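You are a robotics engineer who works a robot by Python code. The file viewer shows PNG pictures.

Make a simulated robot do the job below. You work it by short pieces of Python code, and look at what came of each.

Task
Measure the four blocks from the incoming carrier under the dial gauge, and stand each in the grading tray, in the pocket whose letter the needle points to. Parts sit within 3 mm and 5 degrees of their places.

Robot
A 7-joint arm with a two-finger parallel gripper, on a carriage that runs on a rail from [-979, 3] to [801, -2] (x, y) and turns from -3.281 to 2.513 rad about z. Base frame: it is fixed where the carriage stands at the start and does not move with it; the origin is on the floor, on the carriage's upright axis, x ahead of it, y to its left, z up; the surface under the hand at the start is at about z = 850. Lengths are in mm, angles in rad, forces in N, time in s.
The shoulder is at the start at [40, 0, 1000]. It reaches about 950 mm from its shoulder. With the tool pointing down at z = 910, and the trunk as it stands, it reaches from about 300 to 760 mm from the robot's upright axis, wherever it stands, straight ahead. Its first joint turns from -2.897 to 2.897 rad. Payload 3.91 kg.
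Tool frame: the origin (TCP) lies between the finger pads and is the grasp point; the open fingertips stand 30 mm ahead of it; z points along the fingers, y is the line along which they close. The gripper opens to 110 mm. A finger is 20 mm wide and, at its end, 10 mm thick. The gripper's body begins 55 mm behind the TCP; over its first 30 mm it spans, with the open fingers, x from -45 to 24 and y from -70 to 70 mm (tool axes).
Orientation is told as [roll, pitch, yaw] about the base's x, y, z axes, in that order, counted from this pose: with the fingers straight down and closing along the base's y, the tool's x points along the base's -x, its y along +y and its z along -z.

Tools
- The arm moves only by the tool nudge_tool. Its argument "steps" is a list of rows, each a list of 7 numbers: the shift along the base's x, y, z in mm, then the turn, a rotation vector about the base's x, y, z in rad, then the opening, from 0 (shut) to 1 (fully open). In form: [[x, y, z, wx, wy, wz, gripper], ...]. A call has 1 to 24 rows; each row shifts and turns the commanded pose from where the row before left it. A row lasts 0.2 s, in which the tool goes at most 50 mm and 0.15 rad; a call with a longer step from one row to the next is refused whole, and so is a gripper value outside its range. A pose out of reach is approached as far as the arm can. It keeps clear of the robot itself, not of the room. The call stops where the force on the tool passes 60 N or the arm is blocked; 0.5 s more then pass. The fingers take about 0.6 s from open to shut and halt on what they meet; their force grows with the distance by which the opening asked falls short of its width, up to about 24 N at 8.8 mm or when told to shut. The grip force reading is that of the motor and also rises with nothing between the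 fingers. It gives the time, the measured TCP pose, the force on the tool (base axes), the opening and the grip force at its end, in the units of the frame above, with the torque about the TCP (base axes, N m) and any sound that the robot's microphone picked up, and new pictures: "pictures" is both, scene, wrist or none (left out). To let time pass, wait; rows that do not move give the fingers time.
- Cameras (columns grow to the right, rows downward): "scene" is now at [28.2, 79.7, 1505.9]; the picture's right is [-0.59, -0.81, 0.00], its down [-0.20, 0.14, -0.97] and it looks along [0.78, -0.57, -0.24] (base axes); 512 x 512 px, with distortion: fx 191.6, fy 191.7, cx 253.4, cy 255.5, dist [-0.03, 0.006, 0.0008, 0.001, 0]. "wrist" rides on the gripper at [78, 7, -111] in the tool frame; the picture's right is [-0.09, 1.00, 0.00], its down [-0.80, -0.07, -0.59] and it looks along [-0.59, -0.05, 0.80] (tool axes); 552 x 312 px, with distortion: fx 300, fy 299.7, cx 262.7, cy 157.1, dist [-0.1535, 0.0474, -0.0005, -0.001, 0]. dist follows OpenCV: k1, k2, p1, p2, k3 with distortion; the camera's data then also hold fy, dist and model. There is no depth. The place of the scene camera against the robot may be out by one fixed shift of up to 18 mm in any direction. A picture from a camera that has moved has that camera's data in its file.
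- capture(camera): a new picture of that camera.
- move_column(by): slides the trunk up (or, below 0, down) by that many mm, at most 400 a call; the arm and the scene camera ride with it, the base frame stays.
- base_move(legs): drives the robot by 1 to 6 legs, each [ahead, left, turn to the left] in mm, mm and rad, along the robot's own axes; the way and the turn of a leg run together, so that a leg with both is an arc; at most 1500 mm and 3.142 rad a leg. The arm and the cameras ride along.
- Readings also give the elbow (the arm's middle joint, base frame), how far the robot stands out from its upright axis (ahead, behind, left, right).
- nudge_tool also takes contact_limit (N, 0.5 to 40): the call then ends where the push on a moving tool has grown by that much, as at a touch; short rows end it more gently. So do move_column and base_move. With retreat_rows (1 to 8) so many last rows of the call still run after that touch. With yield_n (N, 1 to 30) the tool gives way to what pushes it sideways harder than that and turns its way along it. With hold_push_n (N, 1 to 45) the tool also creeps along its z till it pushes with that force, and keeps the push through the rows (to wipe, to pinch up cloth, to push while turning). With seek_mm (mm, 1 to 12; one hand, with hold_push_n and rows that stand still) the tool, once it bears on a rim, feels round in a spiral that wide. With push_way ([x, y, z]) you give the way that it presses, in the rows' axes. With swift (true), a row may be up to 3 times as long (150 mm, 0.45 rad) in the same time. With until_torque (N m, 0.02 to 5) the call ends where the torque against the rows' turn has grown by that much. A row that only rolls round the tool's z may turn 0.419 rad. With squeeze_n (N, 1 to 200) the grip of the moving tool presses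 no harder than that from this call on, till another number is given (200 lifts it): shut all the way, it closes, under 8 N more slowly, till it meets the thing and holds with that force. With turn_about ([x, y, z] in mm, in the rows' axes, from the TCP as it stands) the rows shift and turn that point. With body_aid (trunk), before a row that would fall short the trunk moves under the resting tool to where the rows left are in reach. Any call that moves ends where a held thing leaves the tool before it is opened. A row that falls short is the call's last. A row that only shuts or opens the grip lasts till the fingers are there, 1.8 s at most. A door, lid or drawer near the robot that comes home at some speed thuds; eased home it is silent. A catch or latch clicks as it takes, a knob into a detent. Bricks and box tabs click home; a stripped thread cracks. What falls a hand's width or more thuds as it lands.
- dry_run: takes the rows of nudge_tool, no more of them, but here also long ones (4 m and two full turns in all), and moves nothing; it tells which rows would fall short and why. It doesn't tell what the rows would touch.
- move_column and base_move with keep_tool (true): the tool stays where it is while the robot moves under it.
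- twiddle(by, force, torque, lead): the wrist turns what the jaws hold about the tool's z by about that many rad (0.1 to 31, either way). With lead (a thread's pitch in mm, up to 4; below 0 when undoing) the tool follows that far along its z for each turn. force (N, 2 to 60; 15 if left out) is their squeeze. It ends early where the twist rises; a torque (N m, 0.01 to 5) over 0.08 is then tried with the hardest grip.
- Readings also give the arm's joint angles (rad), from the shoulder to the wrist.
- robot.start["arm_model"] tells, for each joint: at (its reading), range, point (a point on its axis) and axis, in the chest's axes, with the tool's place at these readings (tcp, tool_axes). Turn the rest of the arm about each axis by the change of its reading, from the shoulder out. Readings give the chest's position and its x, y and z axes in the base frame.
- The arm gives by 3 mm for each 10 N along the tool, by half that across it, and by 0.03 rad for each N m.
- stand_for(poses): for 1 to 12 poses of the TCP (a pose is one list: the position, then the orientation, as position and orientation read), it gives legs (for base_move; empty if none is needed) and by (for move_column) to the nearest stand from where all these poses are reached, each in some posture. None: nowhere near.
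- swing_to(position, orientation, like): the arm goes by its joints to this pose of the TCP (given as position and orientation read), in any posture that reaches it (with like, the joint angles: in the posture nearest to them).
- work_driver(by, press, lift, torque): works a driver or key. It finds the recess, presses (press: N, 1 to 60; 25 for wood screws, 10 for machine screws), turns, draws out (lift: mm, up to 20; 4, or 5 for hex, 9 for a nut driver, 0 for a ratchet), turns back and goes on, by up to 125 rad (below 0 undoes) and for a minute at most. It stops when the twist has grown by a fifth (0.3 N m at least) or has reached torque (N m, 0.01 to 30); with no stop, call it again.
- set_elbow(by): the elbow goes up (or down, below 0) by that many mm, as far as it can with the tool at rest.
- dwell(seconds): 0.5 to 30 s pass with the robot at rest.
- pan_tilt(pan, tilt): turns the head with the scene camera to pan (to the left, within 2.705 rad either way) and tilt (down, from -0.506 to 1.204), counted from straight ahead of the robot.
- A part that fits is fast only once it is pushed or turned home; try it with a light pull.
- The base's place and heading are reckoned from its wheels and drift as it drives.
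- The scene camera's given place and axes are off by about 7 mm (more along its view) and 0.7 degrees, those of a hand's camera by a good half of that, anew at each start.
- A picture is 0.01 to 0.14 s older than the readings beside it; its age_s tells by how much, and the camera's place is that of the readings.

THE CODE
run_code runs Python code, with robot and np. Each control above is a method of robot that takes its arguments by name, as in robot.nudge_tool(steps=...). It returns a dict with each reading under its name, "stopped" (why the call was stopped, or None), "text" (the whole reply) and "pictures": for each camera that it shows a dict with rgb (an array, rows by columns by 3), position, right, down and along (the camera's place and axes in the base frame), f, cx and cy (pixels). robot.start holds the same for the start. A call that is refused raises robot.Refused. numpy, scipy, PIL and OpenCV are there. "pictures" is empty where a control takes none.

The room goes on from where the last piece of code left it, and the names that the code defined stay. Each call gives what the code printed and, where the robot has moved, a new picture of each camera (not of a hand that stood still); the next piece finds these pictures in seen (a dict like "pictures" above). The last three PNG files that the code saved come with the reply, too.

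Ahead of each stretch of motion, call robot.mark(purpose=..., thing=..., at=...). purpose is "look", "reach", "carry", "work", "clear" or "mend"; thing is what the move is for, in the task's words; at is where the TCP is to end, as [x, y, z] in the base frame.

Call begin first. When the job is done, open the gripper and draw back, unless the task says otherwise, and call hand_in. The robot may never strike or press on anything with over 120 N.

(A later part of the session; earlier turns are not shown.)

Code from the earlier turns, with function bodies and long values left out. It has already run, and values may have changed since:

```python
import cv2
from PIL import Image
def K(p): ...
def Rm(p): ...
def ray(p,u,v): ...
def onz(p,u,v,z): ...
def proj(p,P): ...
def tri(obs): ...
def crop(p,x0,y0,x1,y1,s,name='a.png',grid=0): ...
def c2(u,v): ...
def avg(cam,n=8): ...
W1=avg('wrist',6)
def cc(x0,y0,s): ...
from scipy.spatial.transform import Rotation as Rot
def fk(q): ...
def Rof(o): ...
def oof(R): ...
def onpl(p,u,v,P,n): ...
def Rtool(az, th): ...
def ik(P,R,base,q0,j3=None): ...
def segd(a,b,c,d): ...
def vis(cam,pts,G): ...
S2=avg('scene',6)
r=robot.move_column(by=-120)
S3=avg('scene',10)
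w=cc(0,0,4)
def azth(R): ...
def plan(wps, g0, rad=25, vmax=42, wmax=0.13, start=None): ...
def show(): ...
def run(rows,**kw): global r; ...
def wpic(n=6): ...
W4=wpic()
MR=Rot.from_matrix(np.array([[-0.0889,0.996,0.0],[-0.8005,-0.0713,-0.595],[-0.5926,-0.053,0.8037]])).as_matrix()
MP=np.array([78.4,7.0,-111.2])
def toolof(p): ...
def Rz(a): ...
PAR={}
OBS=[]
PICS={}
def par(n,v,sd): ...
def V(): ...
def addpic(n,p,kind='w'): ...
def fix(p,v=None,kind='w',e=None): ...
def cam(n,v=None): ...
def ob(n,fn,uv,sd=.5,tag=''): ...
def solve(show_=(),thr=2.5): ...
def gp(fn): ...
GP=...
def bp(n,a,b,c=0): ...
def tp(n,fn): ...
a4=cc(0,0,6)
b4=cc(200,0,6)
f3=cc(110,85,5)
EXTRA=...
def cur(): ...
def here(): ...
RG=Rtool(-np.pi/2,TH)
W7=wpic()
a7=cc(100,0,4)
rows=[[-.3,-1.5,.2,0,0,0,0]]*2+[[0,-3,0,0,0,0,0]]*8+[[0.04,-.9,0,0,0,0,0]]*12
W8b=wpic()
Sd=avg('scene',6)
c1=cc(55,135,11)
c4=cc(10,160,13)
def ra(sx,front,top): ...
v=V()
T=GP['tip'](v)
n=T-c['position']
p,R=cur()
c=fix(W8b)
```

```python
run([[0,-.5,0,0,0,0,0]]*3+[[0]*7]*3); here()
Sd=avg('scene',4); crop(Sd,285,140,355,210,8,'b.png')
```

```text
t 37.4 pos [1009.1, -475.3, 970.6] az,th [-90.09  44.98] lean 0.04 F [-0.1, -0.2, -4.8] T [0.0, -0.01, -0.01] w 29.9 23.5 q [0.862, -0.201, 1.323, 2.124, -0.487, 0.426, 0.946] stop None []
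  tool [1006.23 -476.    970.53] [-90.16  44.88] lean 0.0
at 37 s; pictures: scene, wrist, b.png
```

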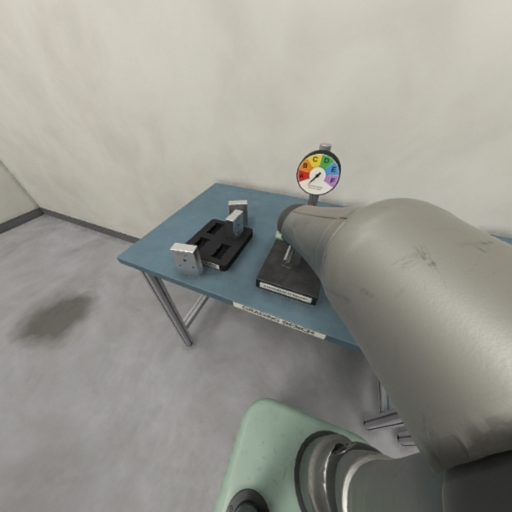

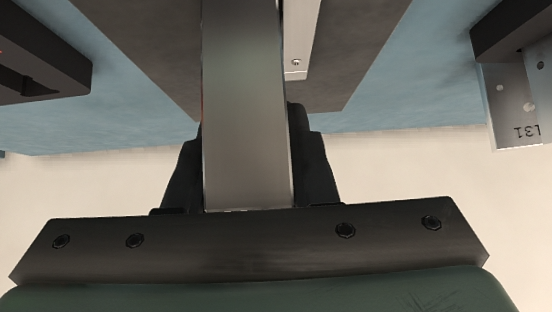

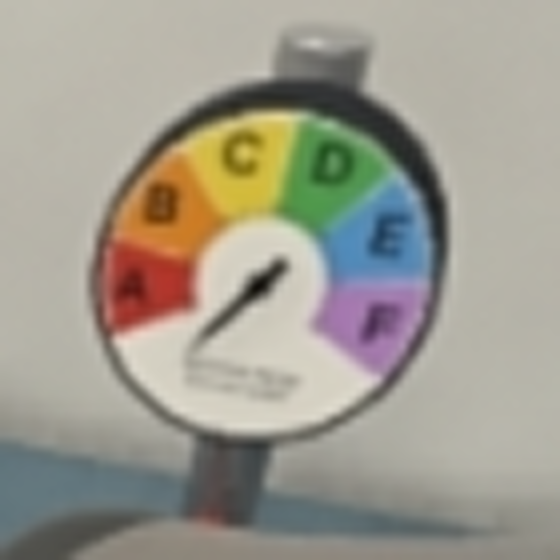

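```python
def toolof(p):
    R=Rot.from_matrix(Rm(p).T@MR).as_matrix(); return np.array(p['position'])-R@MP,R
def cur():
    p,R=toolof(robot.capture(camera='wrist')['pictures']['wrist'])
    return (p+np.array(r['position']))/2,Rot.from_matrix([R,Rof(r['orientation'])]).mean().as_matrix()
def fuse(p):
    if p.get('r') and not p.get('fused'):
        o,R=toolof(p); o=(o+np.array(p['r']['position']))/2; R=Rot.from_matrix([R,Rof(p['r']['orientation'])]).mean().as_matrix()
        p['position']=o+R@MP; p['right'],p['down'],p['along']=MR@R.T; p['fused']=True
    return p
def wpic(n=6):
    p=avg('wrist',n); p['r']=r; return fuse(p)
rows=[[.15,-3,0.03,0,0,0,0]]*8+[[0.04,-.9,0,0,0,0,0]]*9
run(rows,contact_limit=7); here()
W9=wpic(); crop(W9,100,0,450,230,4,'a.png',10)
Sd=avg('scene',6); crop(Sd,285,140,355,210,10,'b.png')
```

```text
t 40.3 pos [1007.2, -500.6, 970.7] az,th [-89.95  45.09] lean 0.12 F [0.2, -0.9, -4.4] T [-0.03, 0.04, 0.01] w 29.9 24.2 q [1.171, -0.166, 1.614, 2.066, -0.527, 0.426, 0.956] stop stopped in row 12: the force on the tool changed by as much as was asked; the commanded pose now lies on the row's line, as far along as the tool got []
  tool [1006.93 -500.37  970.36] [-90.03  45.03] lean 0.06
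at 40 s; pictures: scene, wrist, a.png, b.png
```

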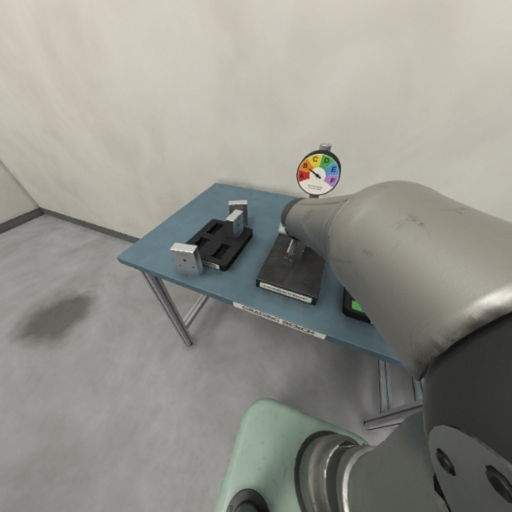

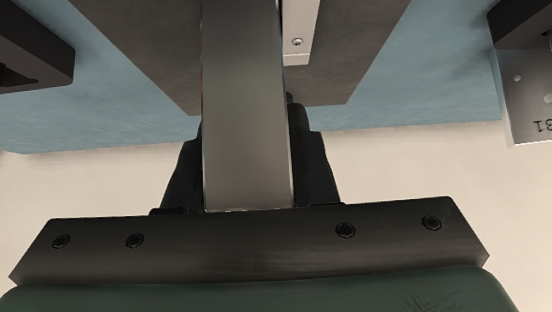

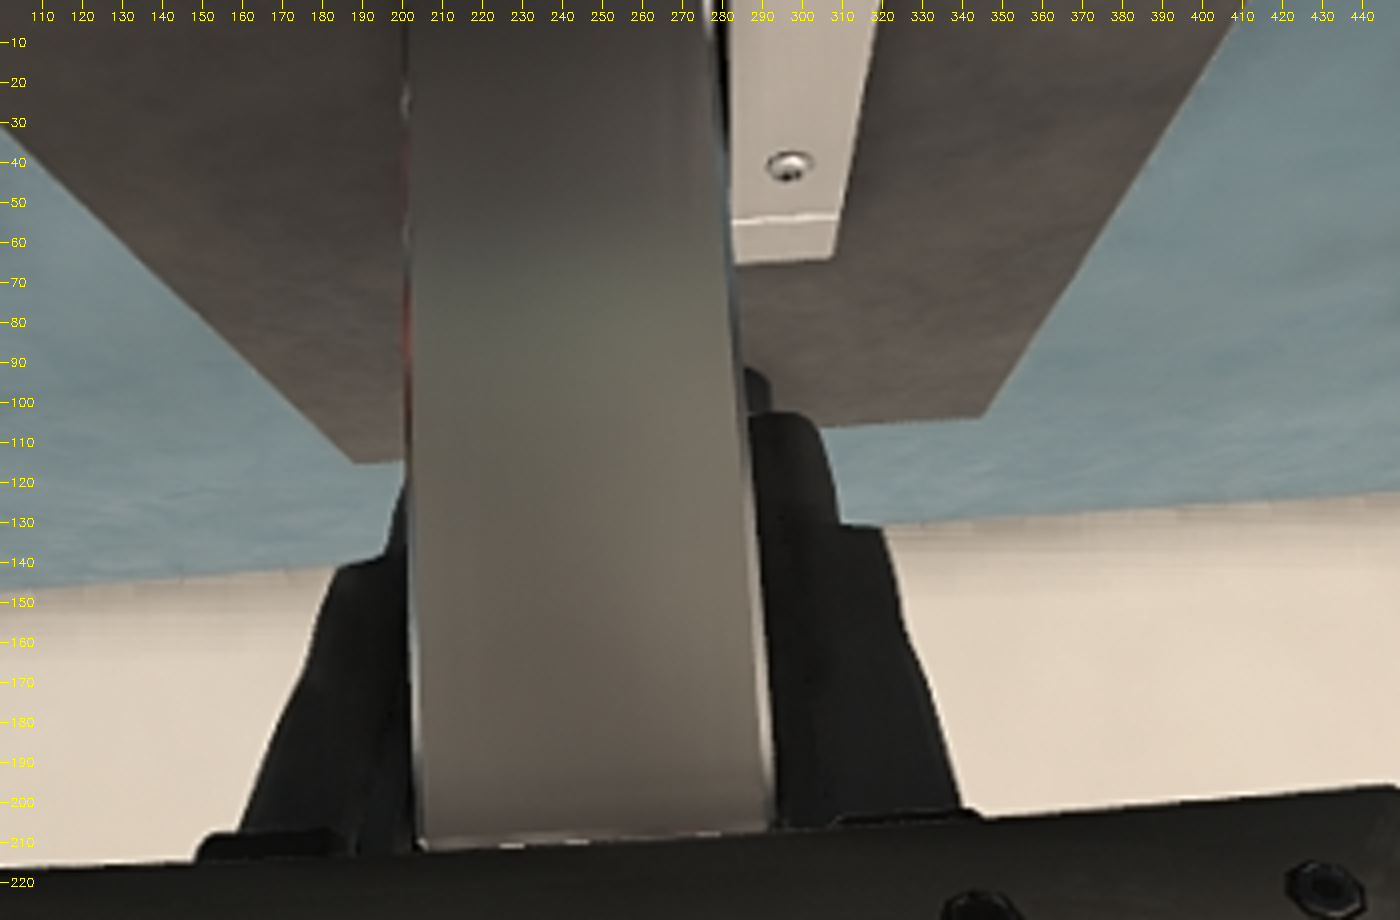

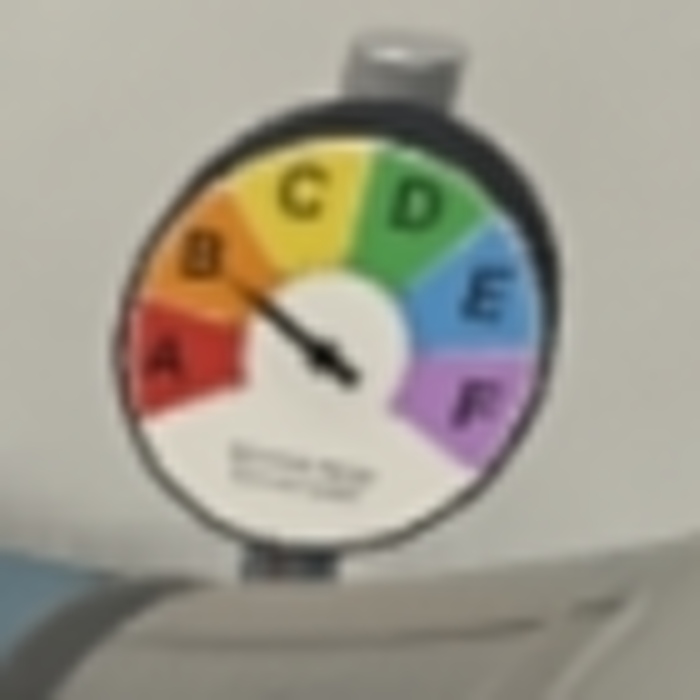

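```python
run([[.6,-.5,0,0,0,0,0]]*2+[[0]*7]*3); here()
```

```text
t 41.3 pos [1009.5, -501.2, 970.7] az,th [-90.03  45.09] lean 0.04 F [0.3, 0.4, -4.5] T [-0.04, 0.06, -0.04] w 29.9 23.8 q [1.178, -0.169, 1.623, 2.065, -0.524, 0.428, 0.956] stop None []
  tool [1008.78 -500.98  970.96] [-90.06  45.04] lean -0.02
at 41 s; pictures: scene, wrist
```

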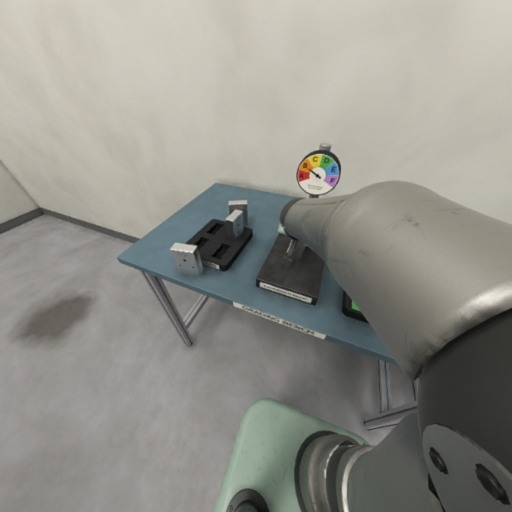

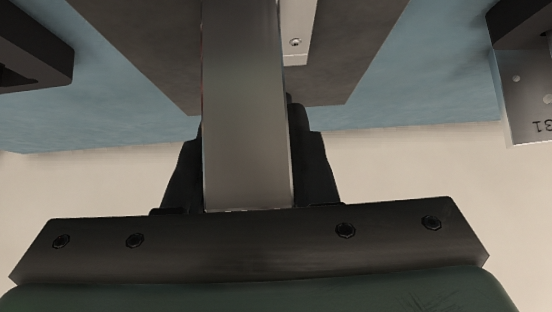

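```python
run([[0,-.67,0,0,0,0,0]]*3+[[0]*7]*3); here(); print(r['text'])
W10=wpic(); crop(W10,100,0,450,230,4,'a.png',10)
```

```text
t 42.6 pos [1009.6, -503.2, 971.1] az,th [-90.03  45.09] lean 0.04 F [0.0, 0.4, -5.1] T [-0.04, 0.05, -0.02] w 29.9 23.8 q [1.211, -0.171, 1.653, 2.058, -0.515, 0.426, 0.946] stop None []
  tool [1009.76 -502.87  970.99] [-90.08  45.02] lean 0.02
t: 42.6
position: [1009.6, -503.2, 971.1]
orientation: [0.001, -0.787, -1.572]
force: [0.0, 0.4, -5.1]
mean force: [0.06, 0.52, -4.28]
ft_torque: [-0.04, 0.05, -0.02]
gripper_width: 29.9
gripper_force: 23.8
joint angles: [1.211, -0.171, 1.653, 2.058, -0.515, 0.426, 0.946]
elbow: [877.3, -51.1, 1255.0]
joints allow a turn about the tool's z of: [3.491, -4.189]
trunk travel left (down, up): [-325.0, 265.0]
robot x, y, heading: [795.3, -0.8, -1.528]
stands out: [537.0, 209.0, 270.0, 1990.0]
chest position: [798.8, -2.3, 879.4]
chest axes: [[0.038, -0.9993, -0.0002], [0.9993, 0.038, -0.0001], [0.0001, -0.0002, 1.0]]
head pan, tilt: [0.351, 0.752]
at 43 s; pictures: scene, wrist, a.png
```

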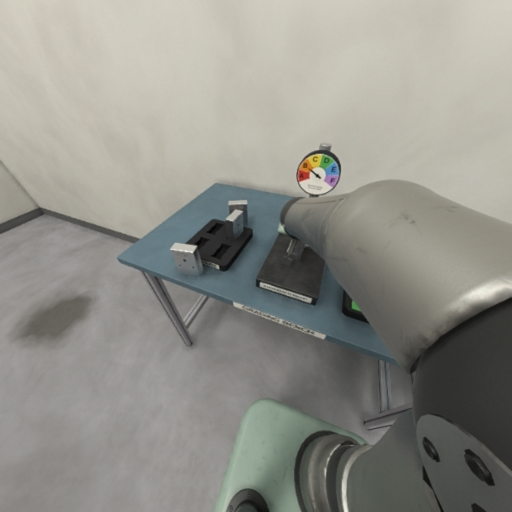

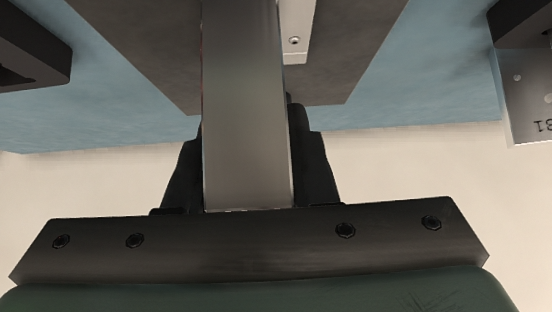

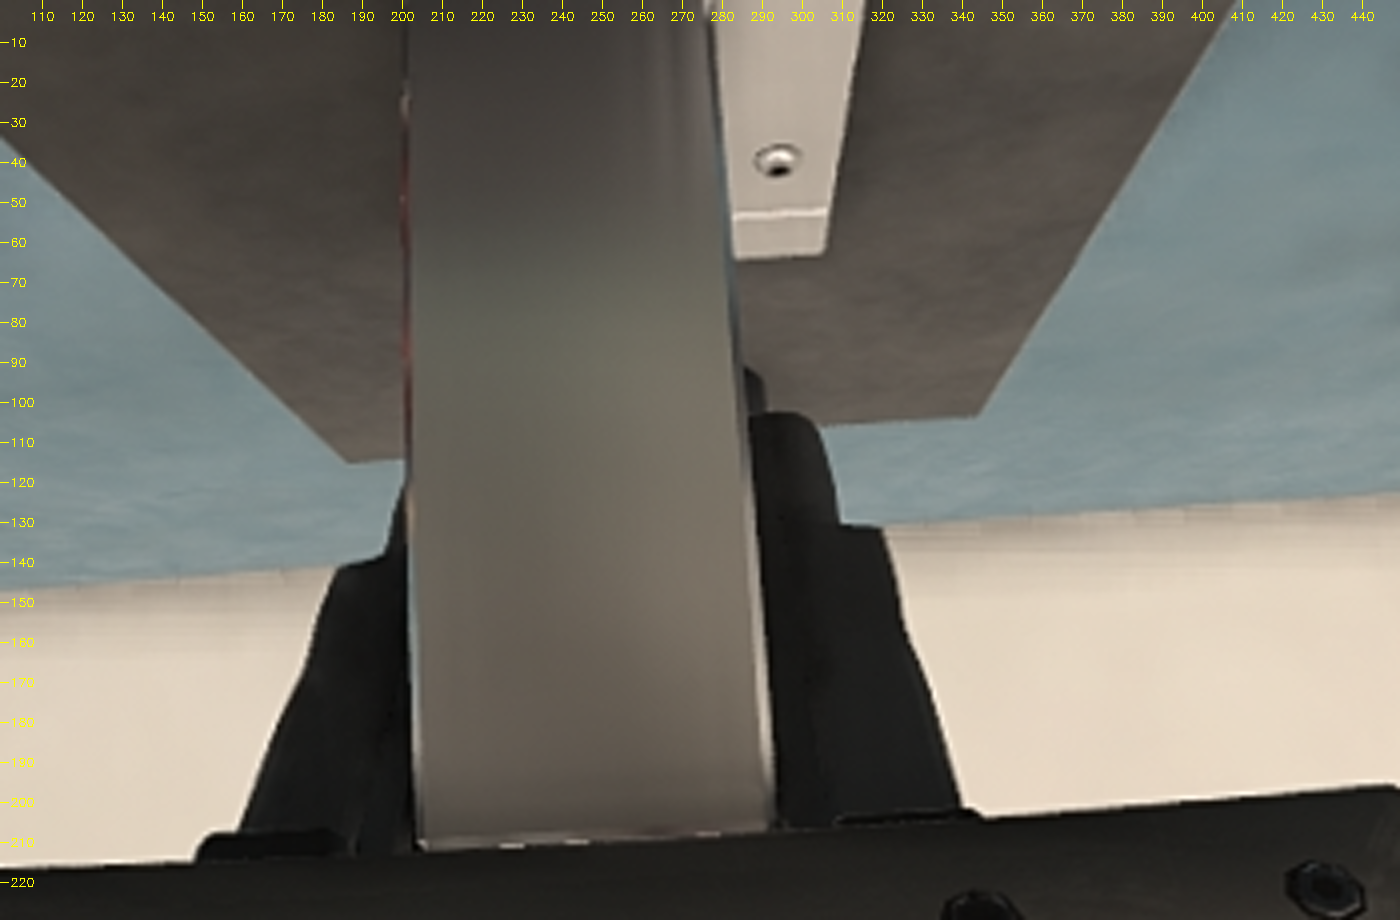

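```python
run([[-.1,-1,0,0,0,0,0]]*3+[[0]*7]*3); here(); print(r.get('mean force'))
W10=wpic(); crop(W10,100,0,450,230,4,'a.png',10)
Sd=avg('scene',6); crop(Sd,285,140,355,210,8,'b.png')
```

```text
t 43.9 pos [1009.3, -504.6, 970.7] az,th [-90.11  44.69] lean -0.04 F [-0.3, 6.6, -1.4] T [0.25, 0.11, -0.1] w 29.9 24.1 q [1.243, -0.169, 1.681, 2.051, -0.503, 0.431, 0.932] stop None []
  tool [1008.83 -503.84  971.14] [-90.12  44.64] lean -0.03
[-1.4, 6.36, -1.85]
at 44 s; pictures: scene, wrist, a.png, b.png
```

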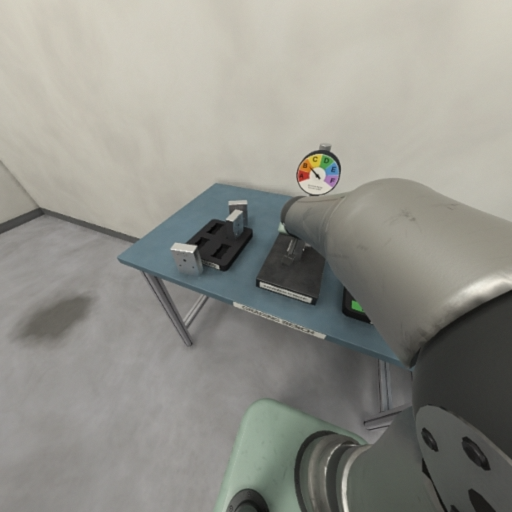

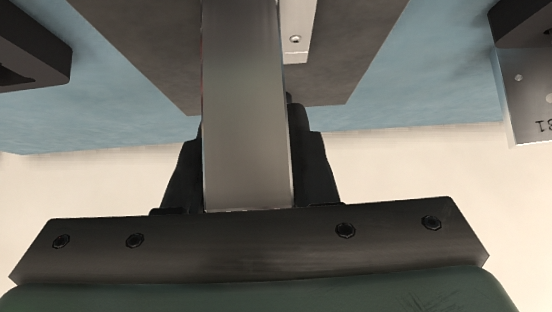

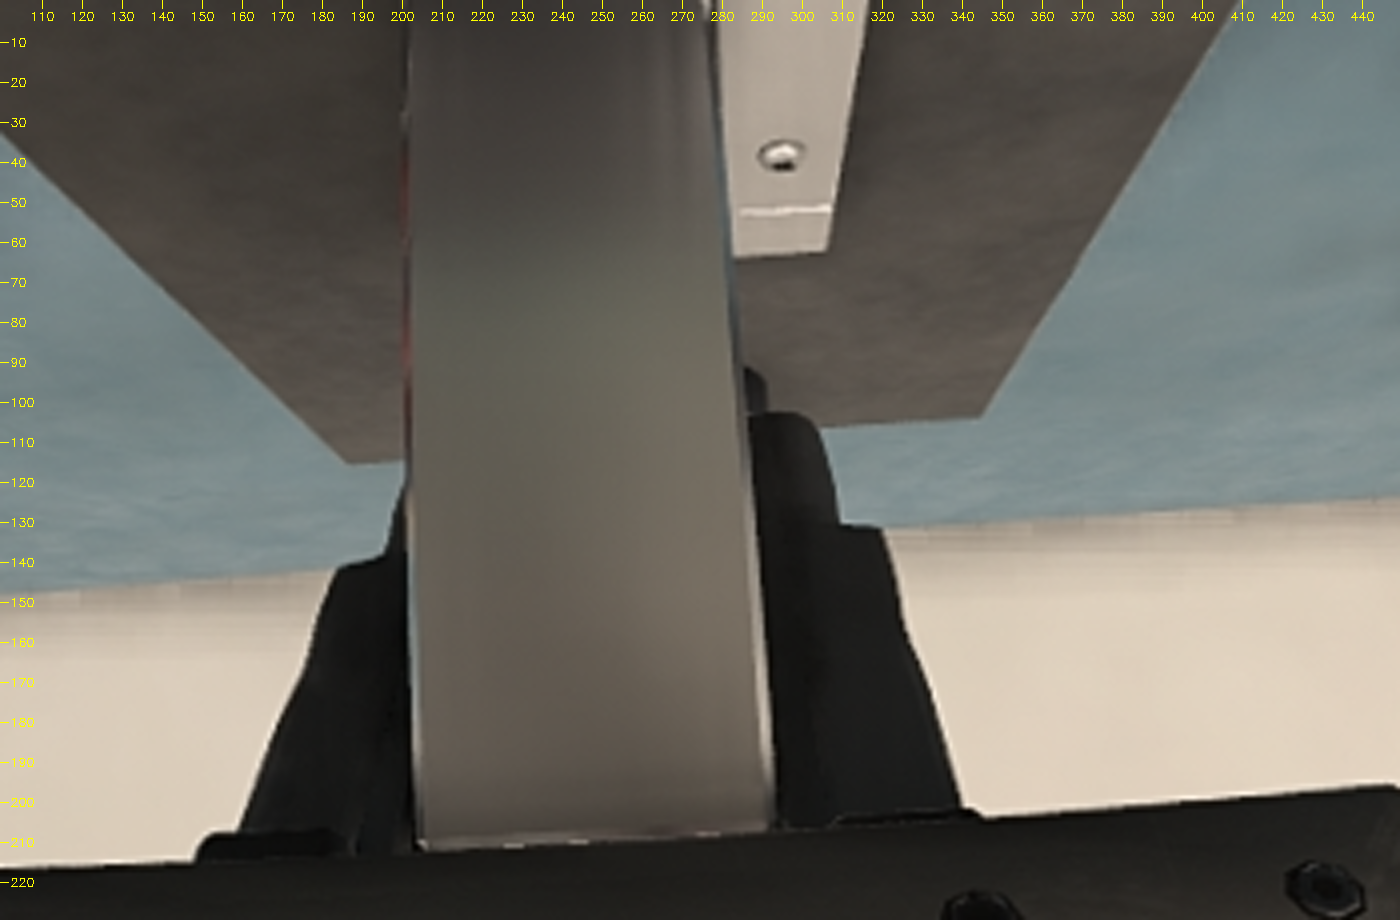

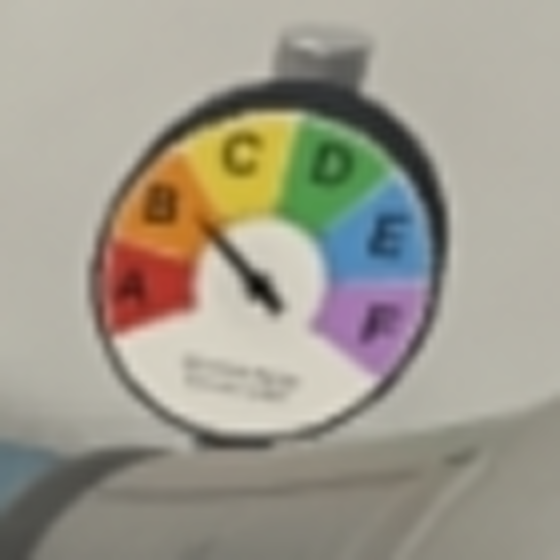

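```python
robot.mark(purpose='work',thing='first block under the dial gauge',at=[1009,-504,971])
run([[0,1.8,0,0,0,0,0],[0,0,0,0,0,0,.44]])
r=robot.dwell(seconds=1.5); show(); here()
W11=wpic(); crop(W11,100,0,450,230,4,'a.png',10)
D1=avg('scene',6); crop(D1,285,140,355,210,10,'b.png')
crop(S3,340,245,480,360,9,'c.png',10)
```

```text
t 44.6 pos [1010.5, -505.7, 971.1] az,th [-90.18  45.15] lean 0.12 F [-0.3, -0.1, -0.6] T [0.01, -0.03, 0.0] w 47.8 0.1 q [1.241, -0.176, 1.676, 2.056, -0.504, 0.417, 0.939] stop None []
t 46.1 pos [1010.6, -505.5, 970.9] az,th [-90.1   45.15] lean 0.2 F [-0.6, -0.6, -0.7] T [0.02, 0.01, -0.02] w 47.8 0.0 q [1.239, -0.176, 1.674, 2.056, -0.506, 0.415, 0.939] stop None []
  tool [1009.71 -504.99  970.51] [-90.12  45.12] lean 0.17
at 46 s; pictures: scene, wrist, a.png, b.png, c.png
```

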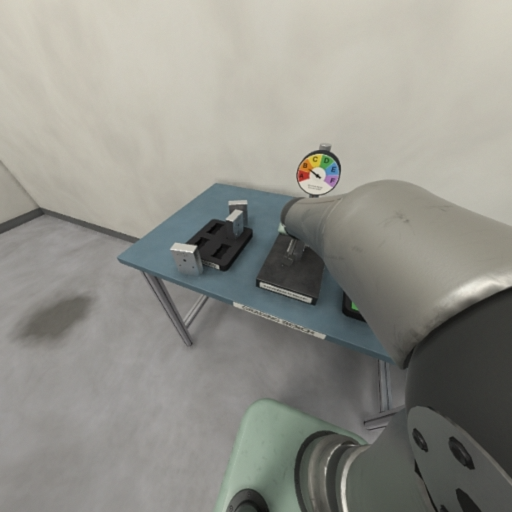

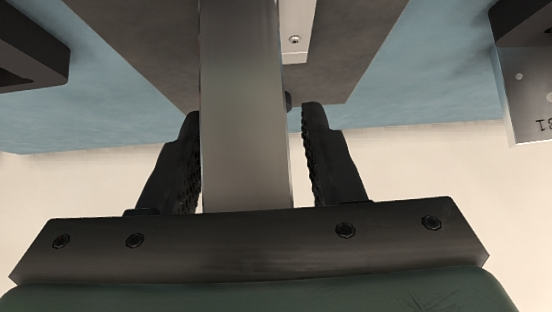

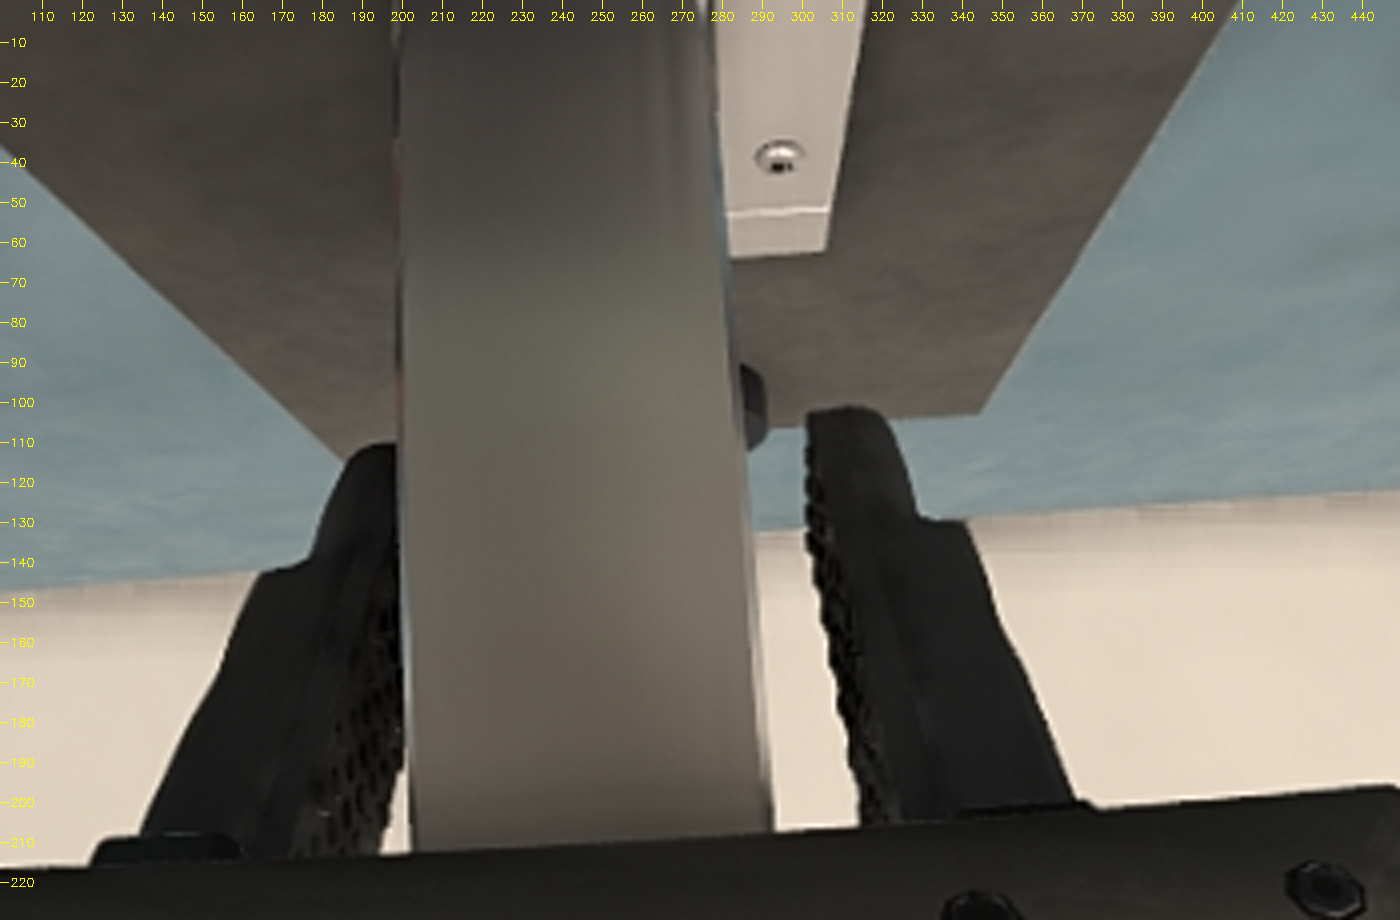

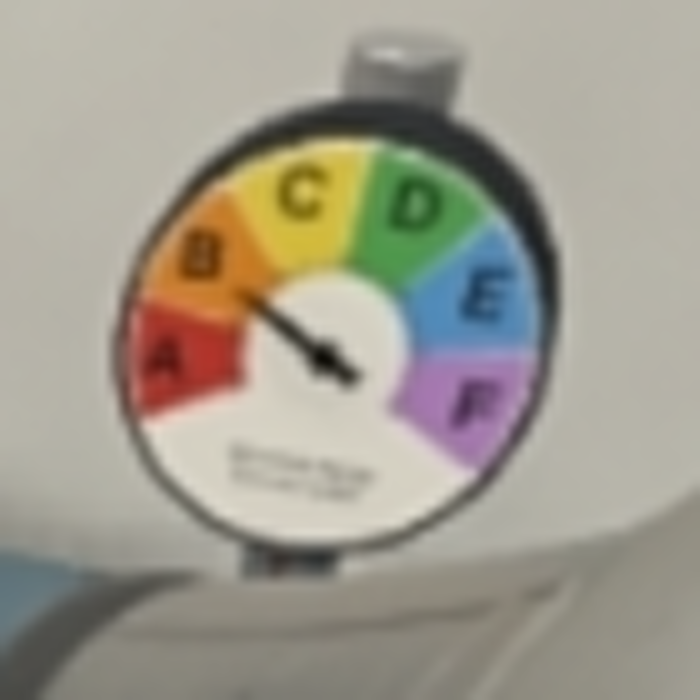

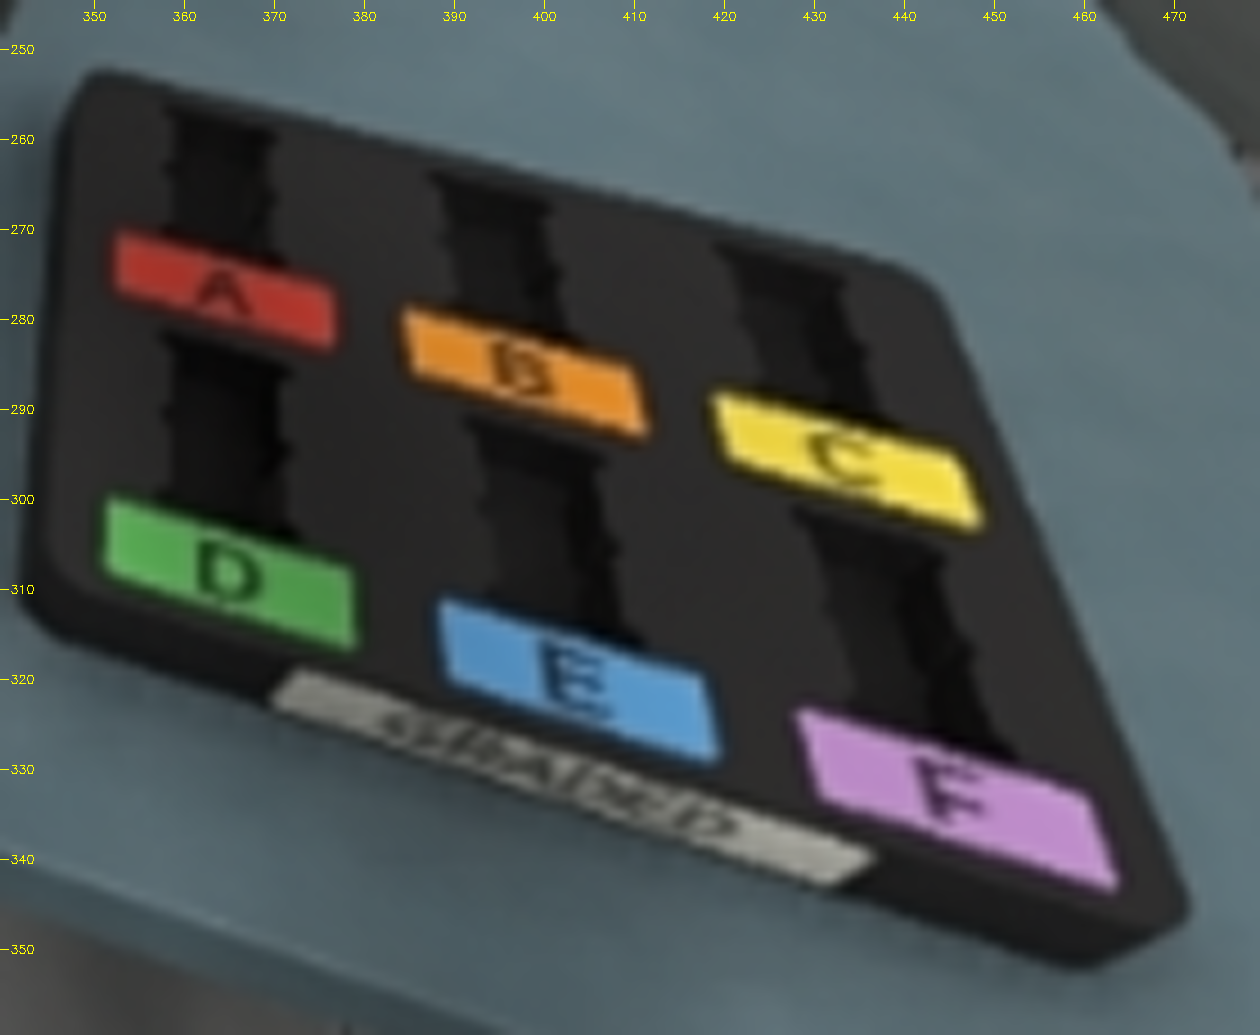

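```python
for n in ('W2','W3','W4','W5','W6','W7'):
    PAR['e'+n][2]=np.array([.6]*3+[.001]*3)
# finger observations are rigid with the camera: give them their own noise-free entries
OBS[:]=[o for o in OBS if o[4]!='fing']
for n in ('W2','W3','W4','W5','W6','W7'): fuse(PICS[n][0])
addpic('Wf',dict(W4)); PAR['eWf'][2]=np.array([.001]*3+[1e-6]*3)
for wd,cv,d in [(110,f3,{(1,-1):(192,153),(-1,-1):(244,305),(1,1):(1259,72),(-1,1):(1243,232)}),(72.2,a4,{(1,-1):(1099,674),(-1,-1):(1150,858)}),(72.2,b4,{(1,1):(752,609),(-1,1):(743,803)})]:
    for (a,b),q in d.items(): ob('Wf',tp('Wf',lambda v,a=a,b=b,wd=wd:[a*v['fg'][0],b*(wd/2+v['fg'][2]),v['fg'][1]]),cv(*q),.6,'fing')
par('t',[720,-560,878,0],[40,40,15,.1]); par('td',[90,120,58,36,13,18,39],[10,10,10,5,5,4,4])
IJ=dict(A=(1,0),B=(0,0),C=(-1,0),D=(1,1),E=(0,1),F=(-1,1))
def pk(L,a=0,b=0): return lambda v:v['t'][:3]+Rz(v['t'][3])@np.array([IJ[L][0]*v['td'][0]+a*v['td'][5],IJ[L][1]*v['td'][1]+b*v['td'][6],0])
def lb(L,a,b): return lambda v:v['t'][:3]+Rz(v['t'][3])@np.array([IJ[L][0]*v['td'][0]+a*v['td'][3],IJ[L][1]*v['td'][1]+v['td'][2]+b*v['td'][4],.3])
t3=cc(340,245,9); SG=[(1,-1),(-1,-1),(-1,1),(1,1)]
for L,q in dict(A=[(116,229),(335,288),(337,354),(111,290)],B=[(402,307),(637,368),(652,440),(411,372)],C=[(709,391),(962,455),(985,532),(728,461)],D=[(106,496),(353,570),(358,654),(103,571)],E=[(438,597),(705,677),(723,767),(450,679)],F=[(795,706),(1086,794),(1122,894),(820,797)]).items():
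    for sg,a in zip(SG,q): ob('S3',lb(L,*sg),t3(*a),.4,'l'+L)
for L,q in dict(A=[(170,109),(268,134)],B=[(438,177),(545,204)],C=[(724,249),(840,280)],D=[(168,337),(284,371)],E=[(474,422),(600,458)],F=[(805,513),(937,555)]).items():
    for sg,a in zip(SG,q): ob('S3',pk(L,*sg),t3(*a),.8,'p'+L)
solve(['mw','ms','g','gd','bd','t','td','F','C','B'])
print({L:pk(L)(V()) for L in IJ})
crop(W7,0,0,130,130,8,'a.png',10)
```

```text
mw [4.25, -2.077, 1.244, -0.001, -0.001, 0.004] +- [0.405, 0.522, 0.769, 0.002, 0.002, 0.002]
ms [10.064, 7.241, 0.79, 0.013, -0.005, 0.001] +- [3.093, 3.673, 2.786, 0.006, 0.005, 0.003]
g [1025.712, -541.264, 891.373, -0.001] +- [0.431, 0.639, 0.769, 0.002]
gd [11.087, 106.451, 17.834, 49.79, 14.739, -104.589, 71.35, 184.965, -144.596, 37.518] +- [0.365, 0.405, 0.305, 0.309, 0.321, 0.393, 0.468, 0.565, 0.688, 1.175]
bd [72.121, 29.578, 100.583] +- [0.659, 0.303, 1.505]
C [1251.555, -535.196, 963.384, 1.546] +- [1.071, 1.288, 0.683, 0.012]
F [1317.692, -335.261, 954.318, 0.181] +- [2.565, 2.255, 1.594, 0.027]
B [1285.499, -634.959, 956.412, 0.517] +- [1.963, 3.075, 0.968, 0.047]
t [703.804, -550.87, 873.186, -0.001] +- [7.309, 15.077, 11.89, 0.005]
td [92.34, 116.906, 49.986, 34.925, 14.422, 17.824, 37.702] +- [2.524, 3.15, 4.35, 0.972, 0.468, 0.773, 3.837]
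rms 0.56 []
{'A': array([ 796.14, -550.93,  873.19]), 'B': array([ 703.8 , -550.87,  873.19]), 'C': array([ 611.46, -550.81,  873.19]), 'D': array([ 796.22, -434.03,  873.19]), 'E': array([ 703.88, -433.96,  873.19]), 'F': array([ 611.54, -433.9 ,  873.19])}
at 46 s; pictures: a.png
```

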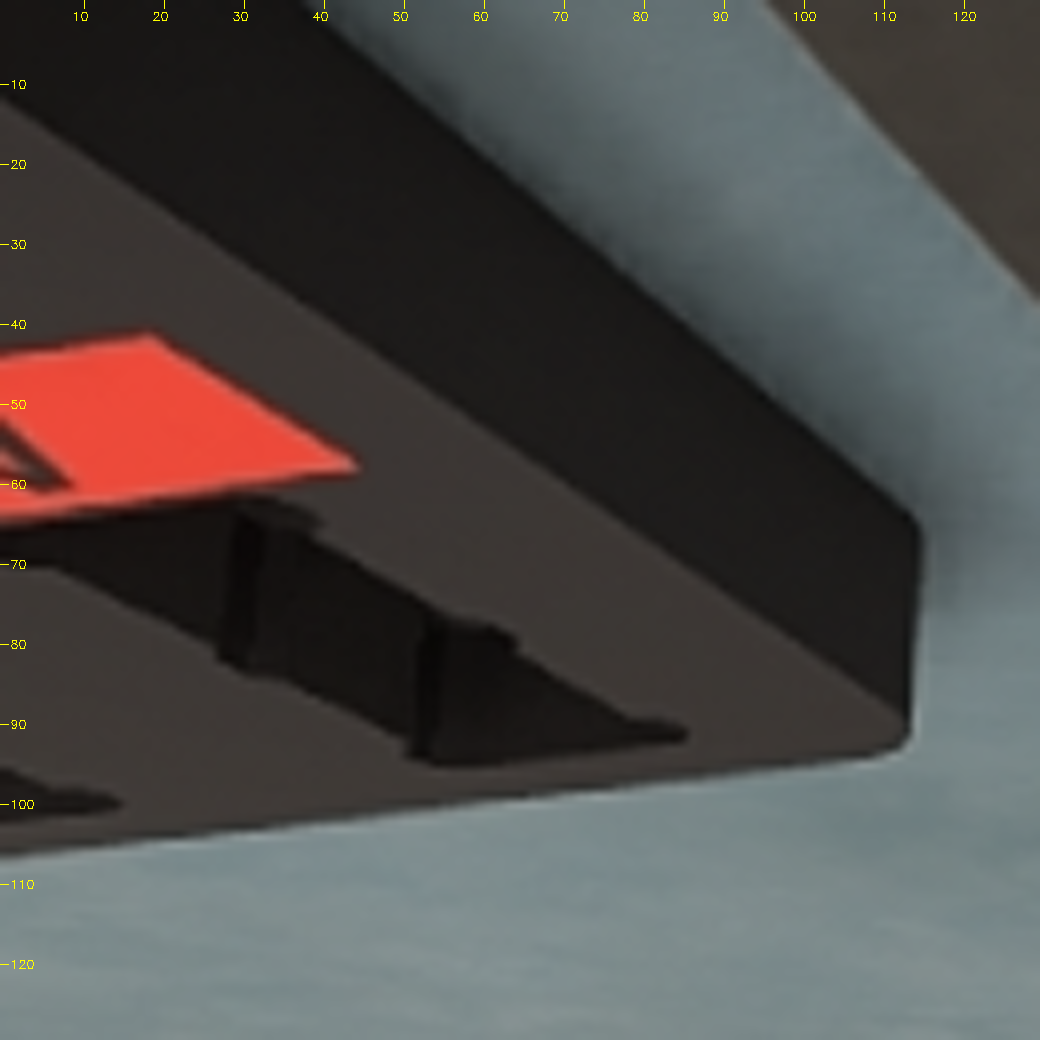

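```python
e7=cc(0,0,8)
ob('W7',lb('A',1,1),e7(153,333),.5,'lA'); ob('W7',lb('A',1,-1),e7(366,467),.5,'lA')
solve(['mw','ms','t','td'])
def rect(c,x0,x1,y0,y1,z,s_=6,name='a.png',gam=.55,over=True):
    # view as from the robot: +x to the left, -y up
    xs=x1-np.arange(int((x1-x0)*s_))/s_; ys=y0+np.arange(int((y1-y0)*s_))/s_
    X,Y=np.meshgrid(xs,ys); P=np.c_[X.ravel(),Y.ravel(),np.full(X.size,z)]; q=(P-c['position'])@Rm(c).T; x=q[:,0]/q[:,2]; y=q[:,1]/q[:,2]; r2=x*x+y*y; k1,k2,p1,p2,_=c['dist']; f=1+k1*r2+k2*r2*r2
    u=c['f']*(x*f+2*p1*x*y+p2*(r2+2*x*x))+c['cx']; vv=c['fy']*(y*f+p1*(r2+2*y*y)+2*p2*x*y)+c['cy']; u[q[:,2]<=0]=-9
    im=cv2.remap(c['rgb'],u.reshape(X.shape).astype('f'),vv.reshape(X.shape).astype('f'),cv2.INTER_CUBIC); im=(255*(im/255.)**gam).astype(np.uint8)
    px=lambda P:(int(round((x1-P[0])*s_)),int(round((P[1]-y0)*s_)))
    for x in range(int(x0//20+1)*20,int(x1),20): cv2.line(im,(px([x,0])[0],0),(px([x,0])[0],8),(255,255,0)); cv2.putText(im,str(x),(px([x,0])[0]-12,20),0,.4,(255,255,0))
    for y in range(int(y0//20+1)*20,int(y1),20): cv2.line(im,(0,px([0,y])[1]),(8,px([0,y])[1]),(255,255,0)); cv2.putText(im,str(y),(10,px([0,y])[1]+4),0,.4,(255,255,0))
    if over:
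        v=V()
        for L in IJ:
            o=pk(L)(v); cv2.polylines(im,[np.array([px(o+Rz(v['t'][3])@[a*15,b*36,0]) for a,b in SG])],True,(0,255,255),1)
    Image.fromarray(im).save(name); return im
print({L:pk(L)(V()) for L in IJ})
_=rect(cam('W7'),700,860,-610,-470,V()['t'][2],7)
_=rect(cam('S3'),560,870,-620,-340,V()['t'][2],4,'b.png')
```

```text
mw [4.204, -2.095, 1.27, -0.001, -0.001, 0.004] +- [0.404, 0.518, 0.77, 0.002, 0.002, 0.002]
ms [9.802, 7.217, 0.01, 0.013, -0.006, -0.002] +- [3.094, 3.674, 2.725, 0.006, 0.005, 0.003]
t [708.209, -539.743, 880.808, -0.003] +- [2.709, 4.521, 1.468, 0.005]
td [90.642, 114.727, 48.789, 34.272, 13.823, 17.509, 37.437] +- [0.942, 0.951, 3.986, 0.397, 0.243, 0.624, 3.862]
rms 0.57 []
{'A': array([ 798.85, -539.99,  880.81]), 'B': array([ 708.21, -539.74,  880.81]), 'C': array([ 617.57, -539.49,  880.81]), 'D': array([ 799.17, -425.27,  880.81]), 'E': array([ 708.53, -425.02,  880.81]), 'F': array([ 617.88, -424.77,  880.81])}
at 46 s; pictures: a.png, b.png
```

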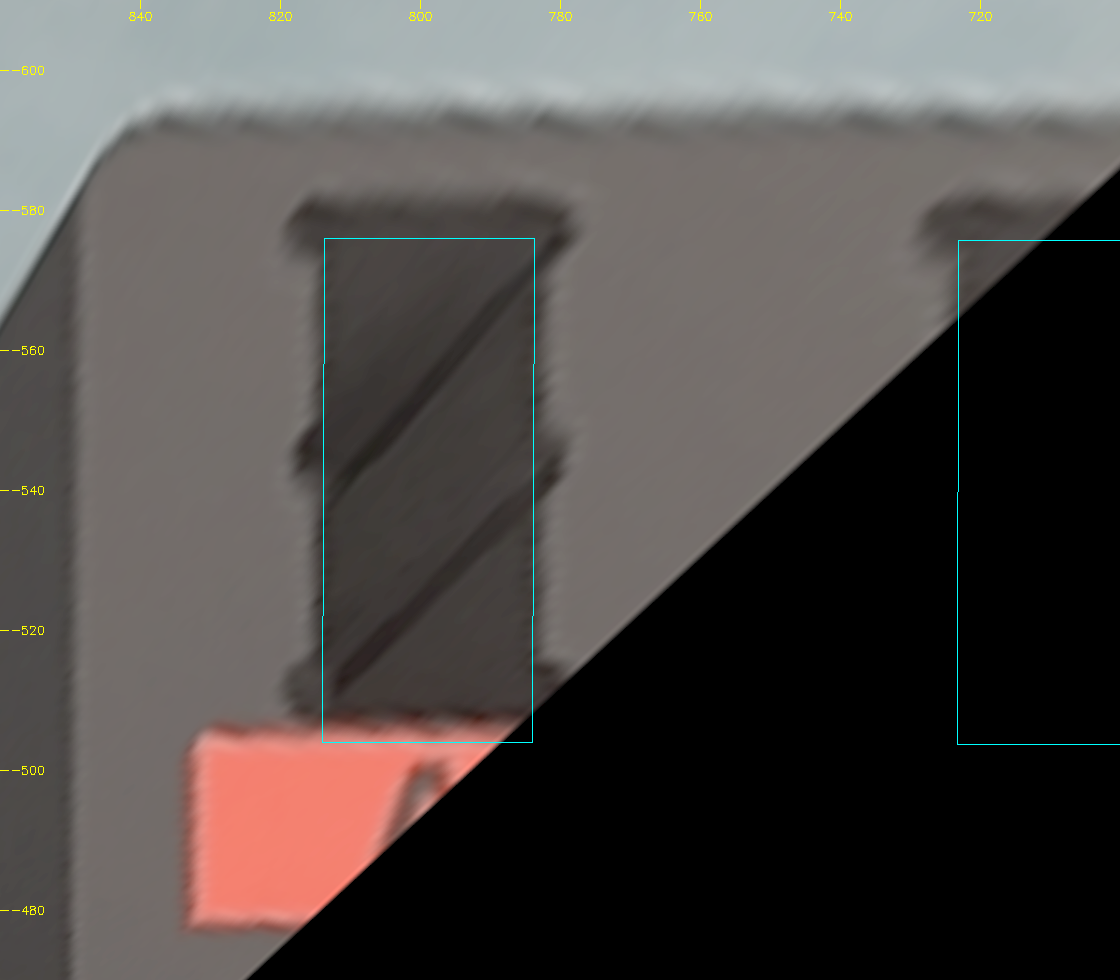

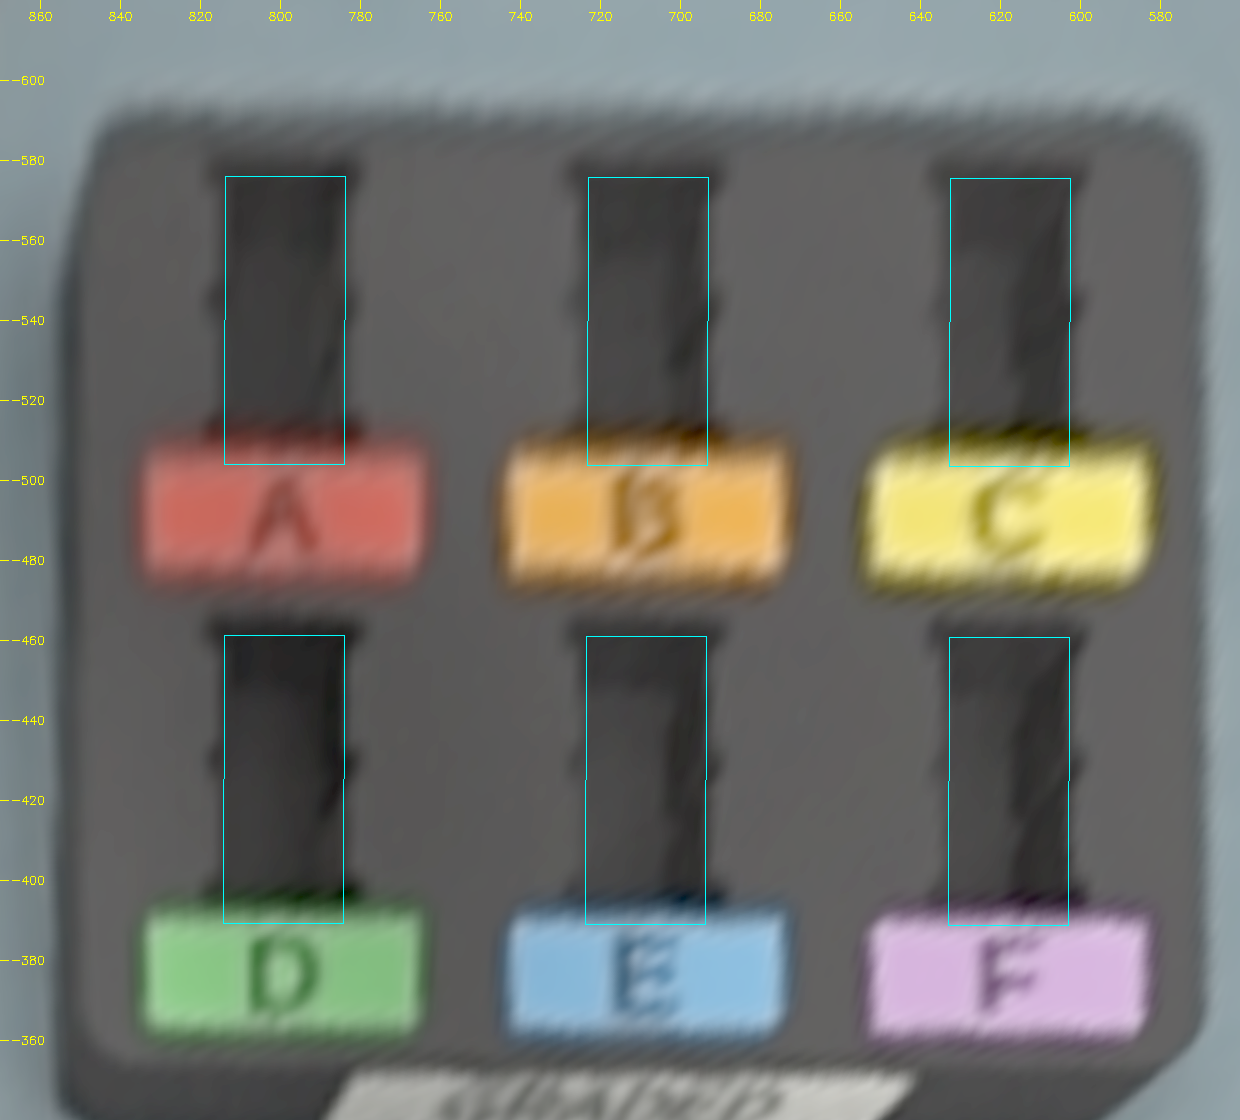

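```python
EXTRA.append(lambda v:(v['td'][2]-52.7)/1.0)
robot.mark(purpose='reach',thing='first block',at=[1009,-505,971])
run([[-.3,0,0,0,0,0,0]]); here(); pg1=cur()[0]
W12=wpic()
p0,_=cur()
rows=plan([(p0+[-1.5,52,.6],RG,0),([985,-440,992],RG,0),([740,-425,992],RG,0),([708,-445,985],RG,0)],0,rad=14,vmax=36)
print((p0+np.cumsum(np.array(rows)[:,:3],0)).round(1)); print(robot.dry_run(steps=rows)['text'])
robot.mark(purpose='carry',thing='first block to pocket B',at=[708,-544,941])
run(rows); here()
W13=wpic(); crop(W13,0,0,276,140,5,'a.png',10); crop(W13,276,0,552,140,5,'b.png',10)
```

```text
t 46.7 pos [1010.5, -505.5, 970.9] az,th [-90.26  45.15] lean 0.04 F [-0.5, 0.7, -0.2] T [-0.04, 0.03, 0.01] w 30.1 24.1 q [1.239, -0.178, 1.674, 2.056, -0.506, 0.417, 0.939] stop None []
  tool [1009.61 -505.04  970.47] [-90.21  45.13] lean 0.04
[[1009.3 -492.9  970.6]
 [1008.6 -468.5  970.9]
 [ 996.2 -446.3  981.9]
 [ 968.4 -439.   992. ]
 [ 935.5 -437.   992. ]
 [ 902.6 -435.   992. ]
 [ 869.7 -432.9  992. ]
 [ 836.8 -430.9  992. ]
 [ 804.  -428.9  992. ]
 [ 771.1 -426.9  992. ]
 [ 738.9 -427.5  991.2]
 [ 718.2 -438.6  987.2]
 [ 708.  -445.   985. ]]
every row is in reach
t 52.5 pos [706.4, -444.9, 987.1] az,th [-90.05  45.04] lean 0.24 F [-0.5, -0.2, -5.3] T [-0.02, -0.03, -0.02] w 30.1 23.8 q [1.717, -0.62, 0.927, 2.304, 1.316, 0.976, -1.375] stop None []
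  tool [ 706.65 -443.63  987.32] [-90.06  45.03] lean 0.2
at 53 s; pictures: scene, wrist, a.png, b.png
```

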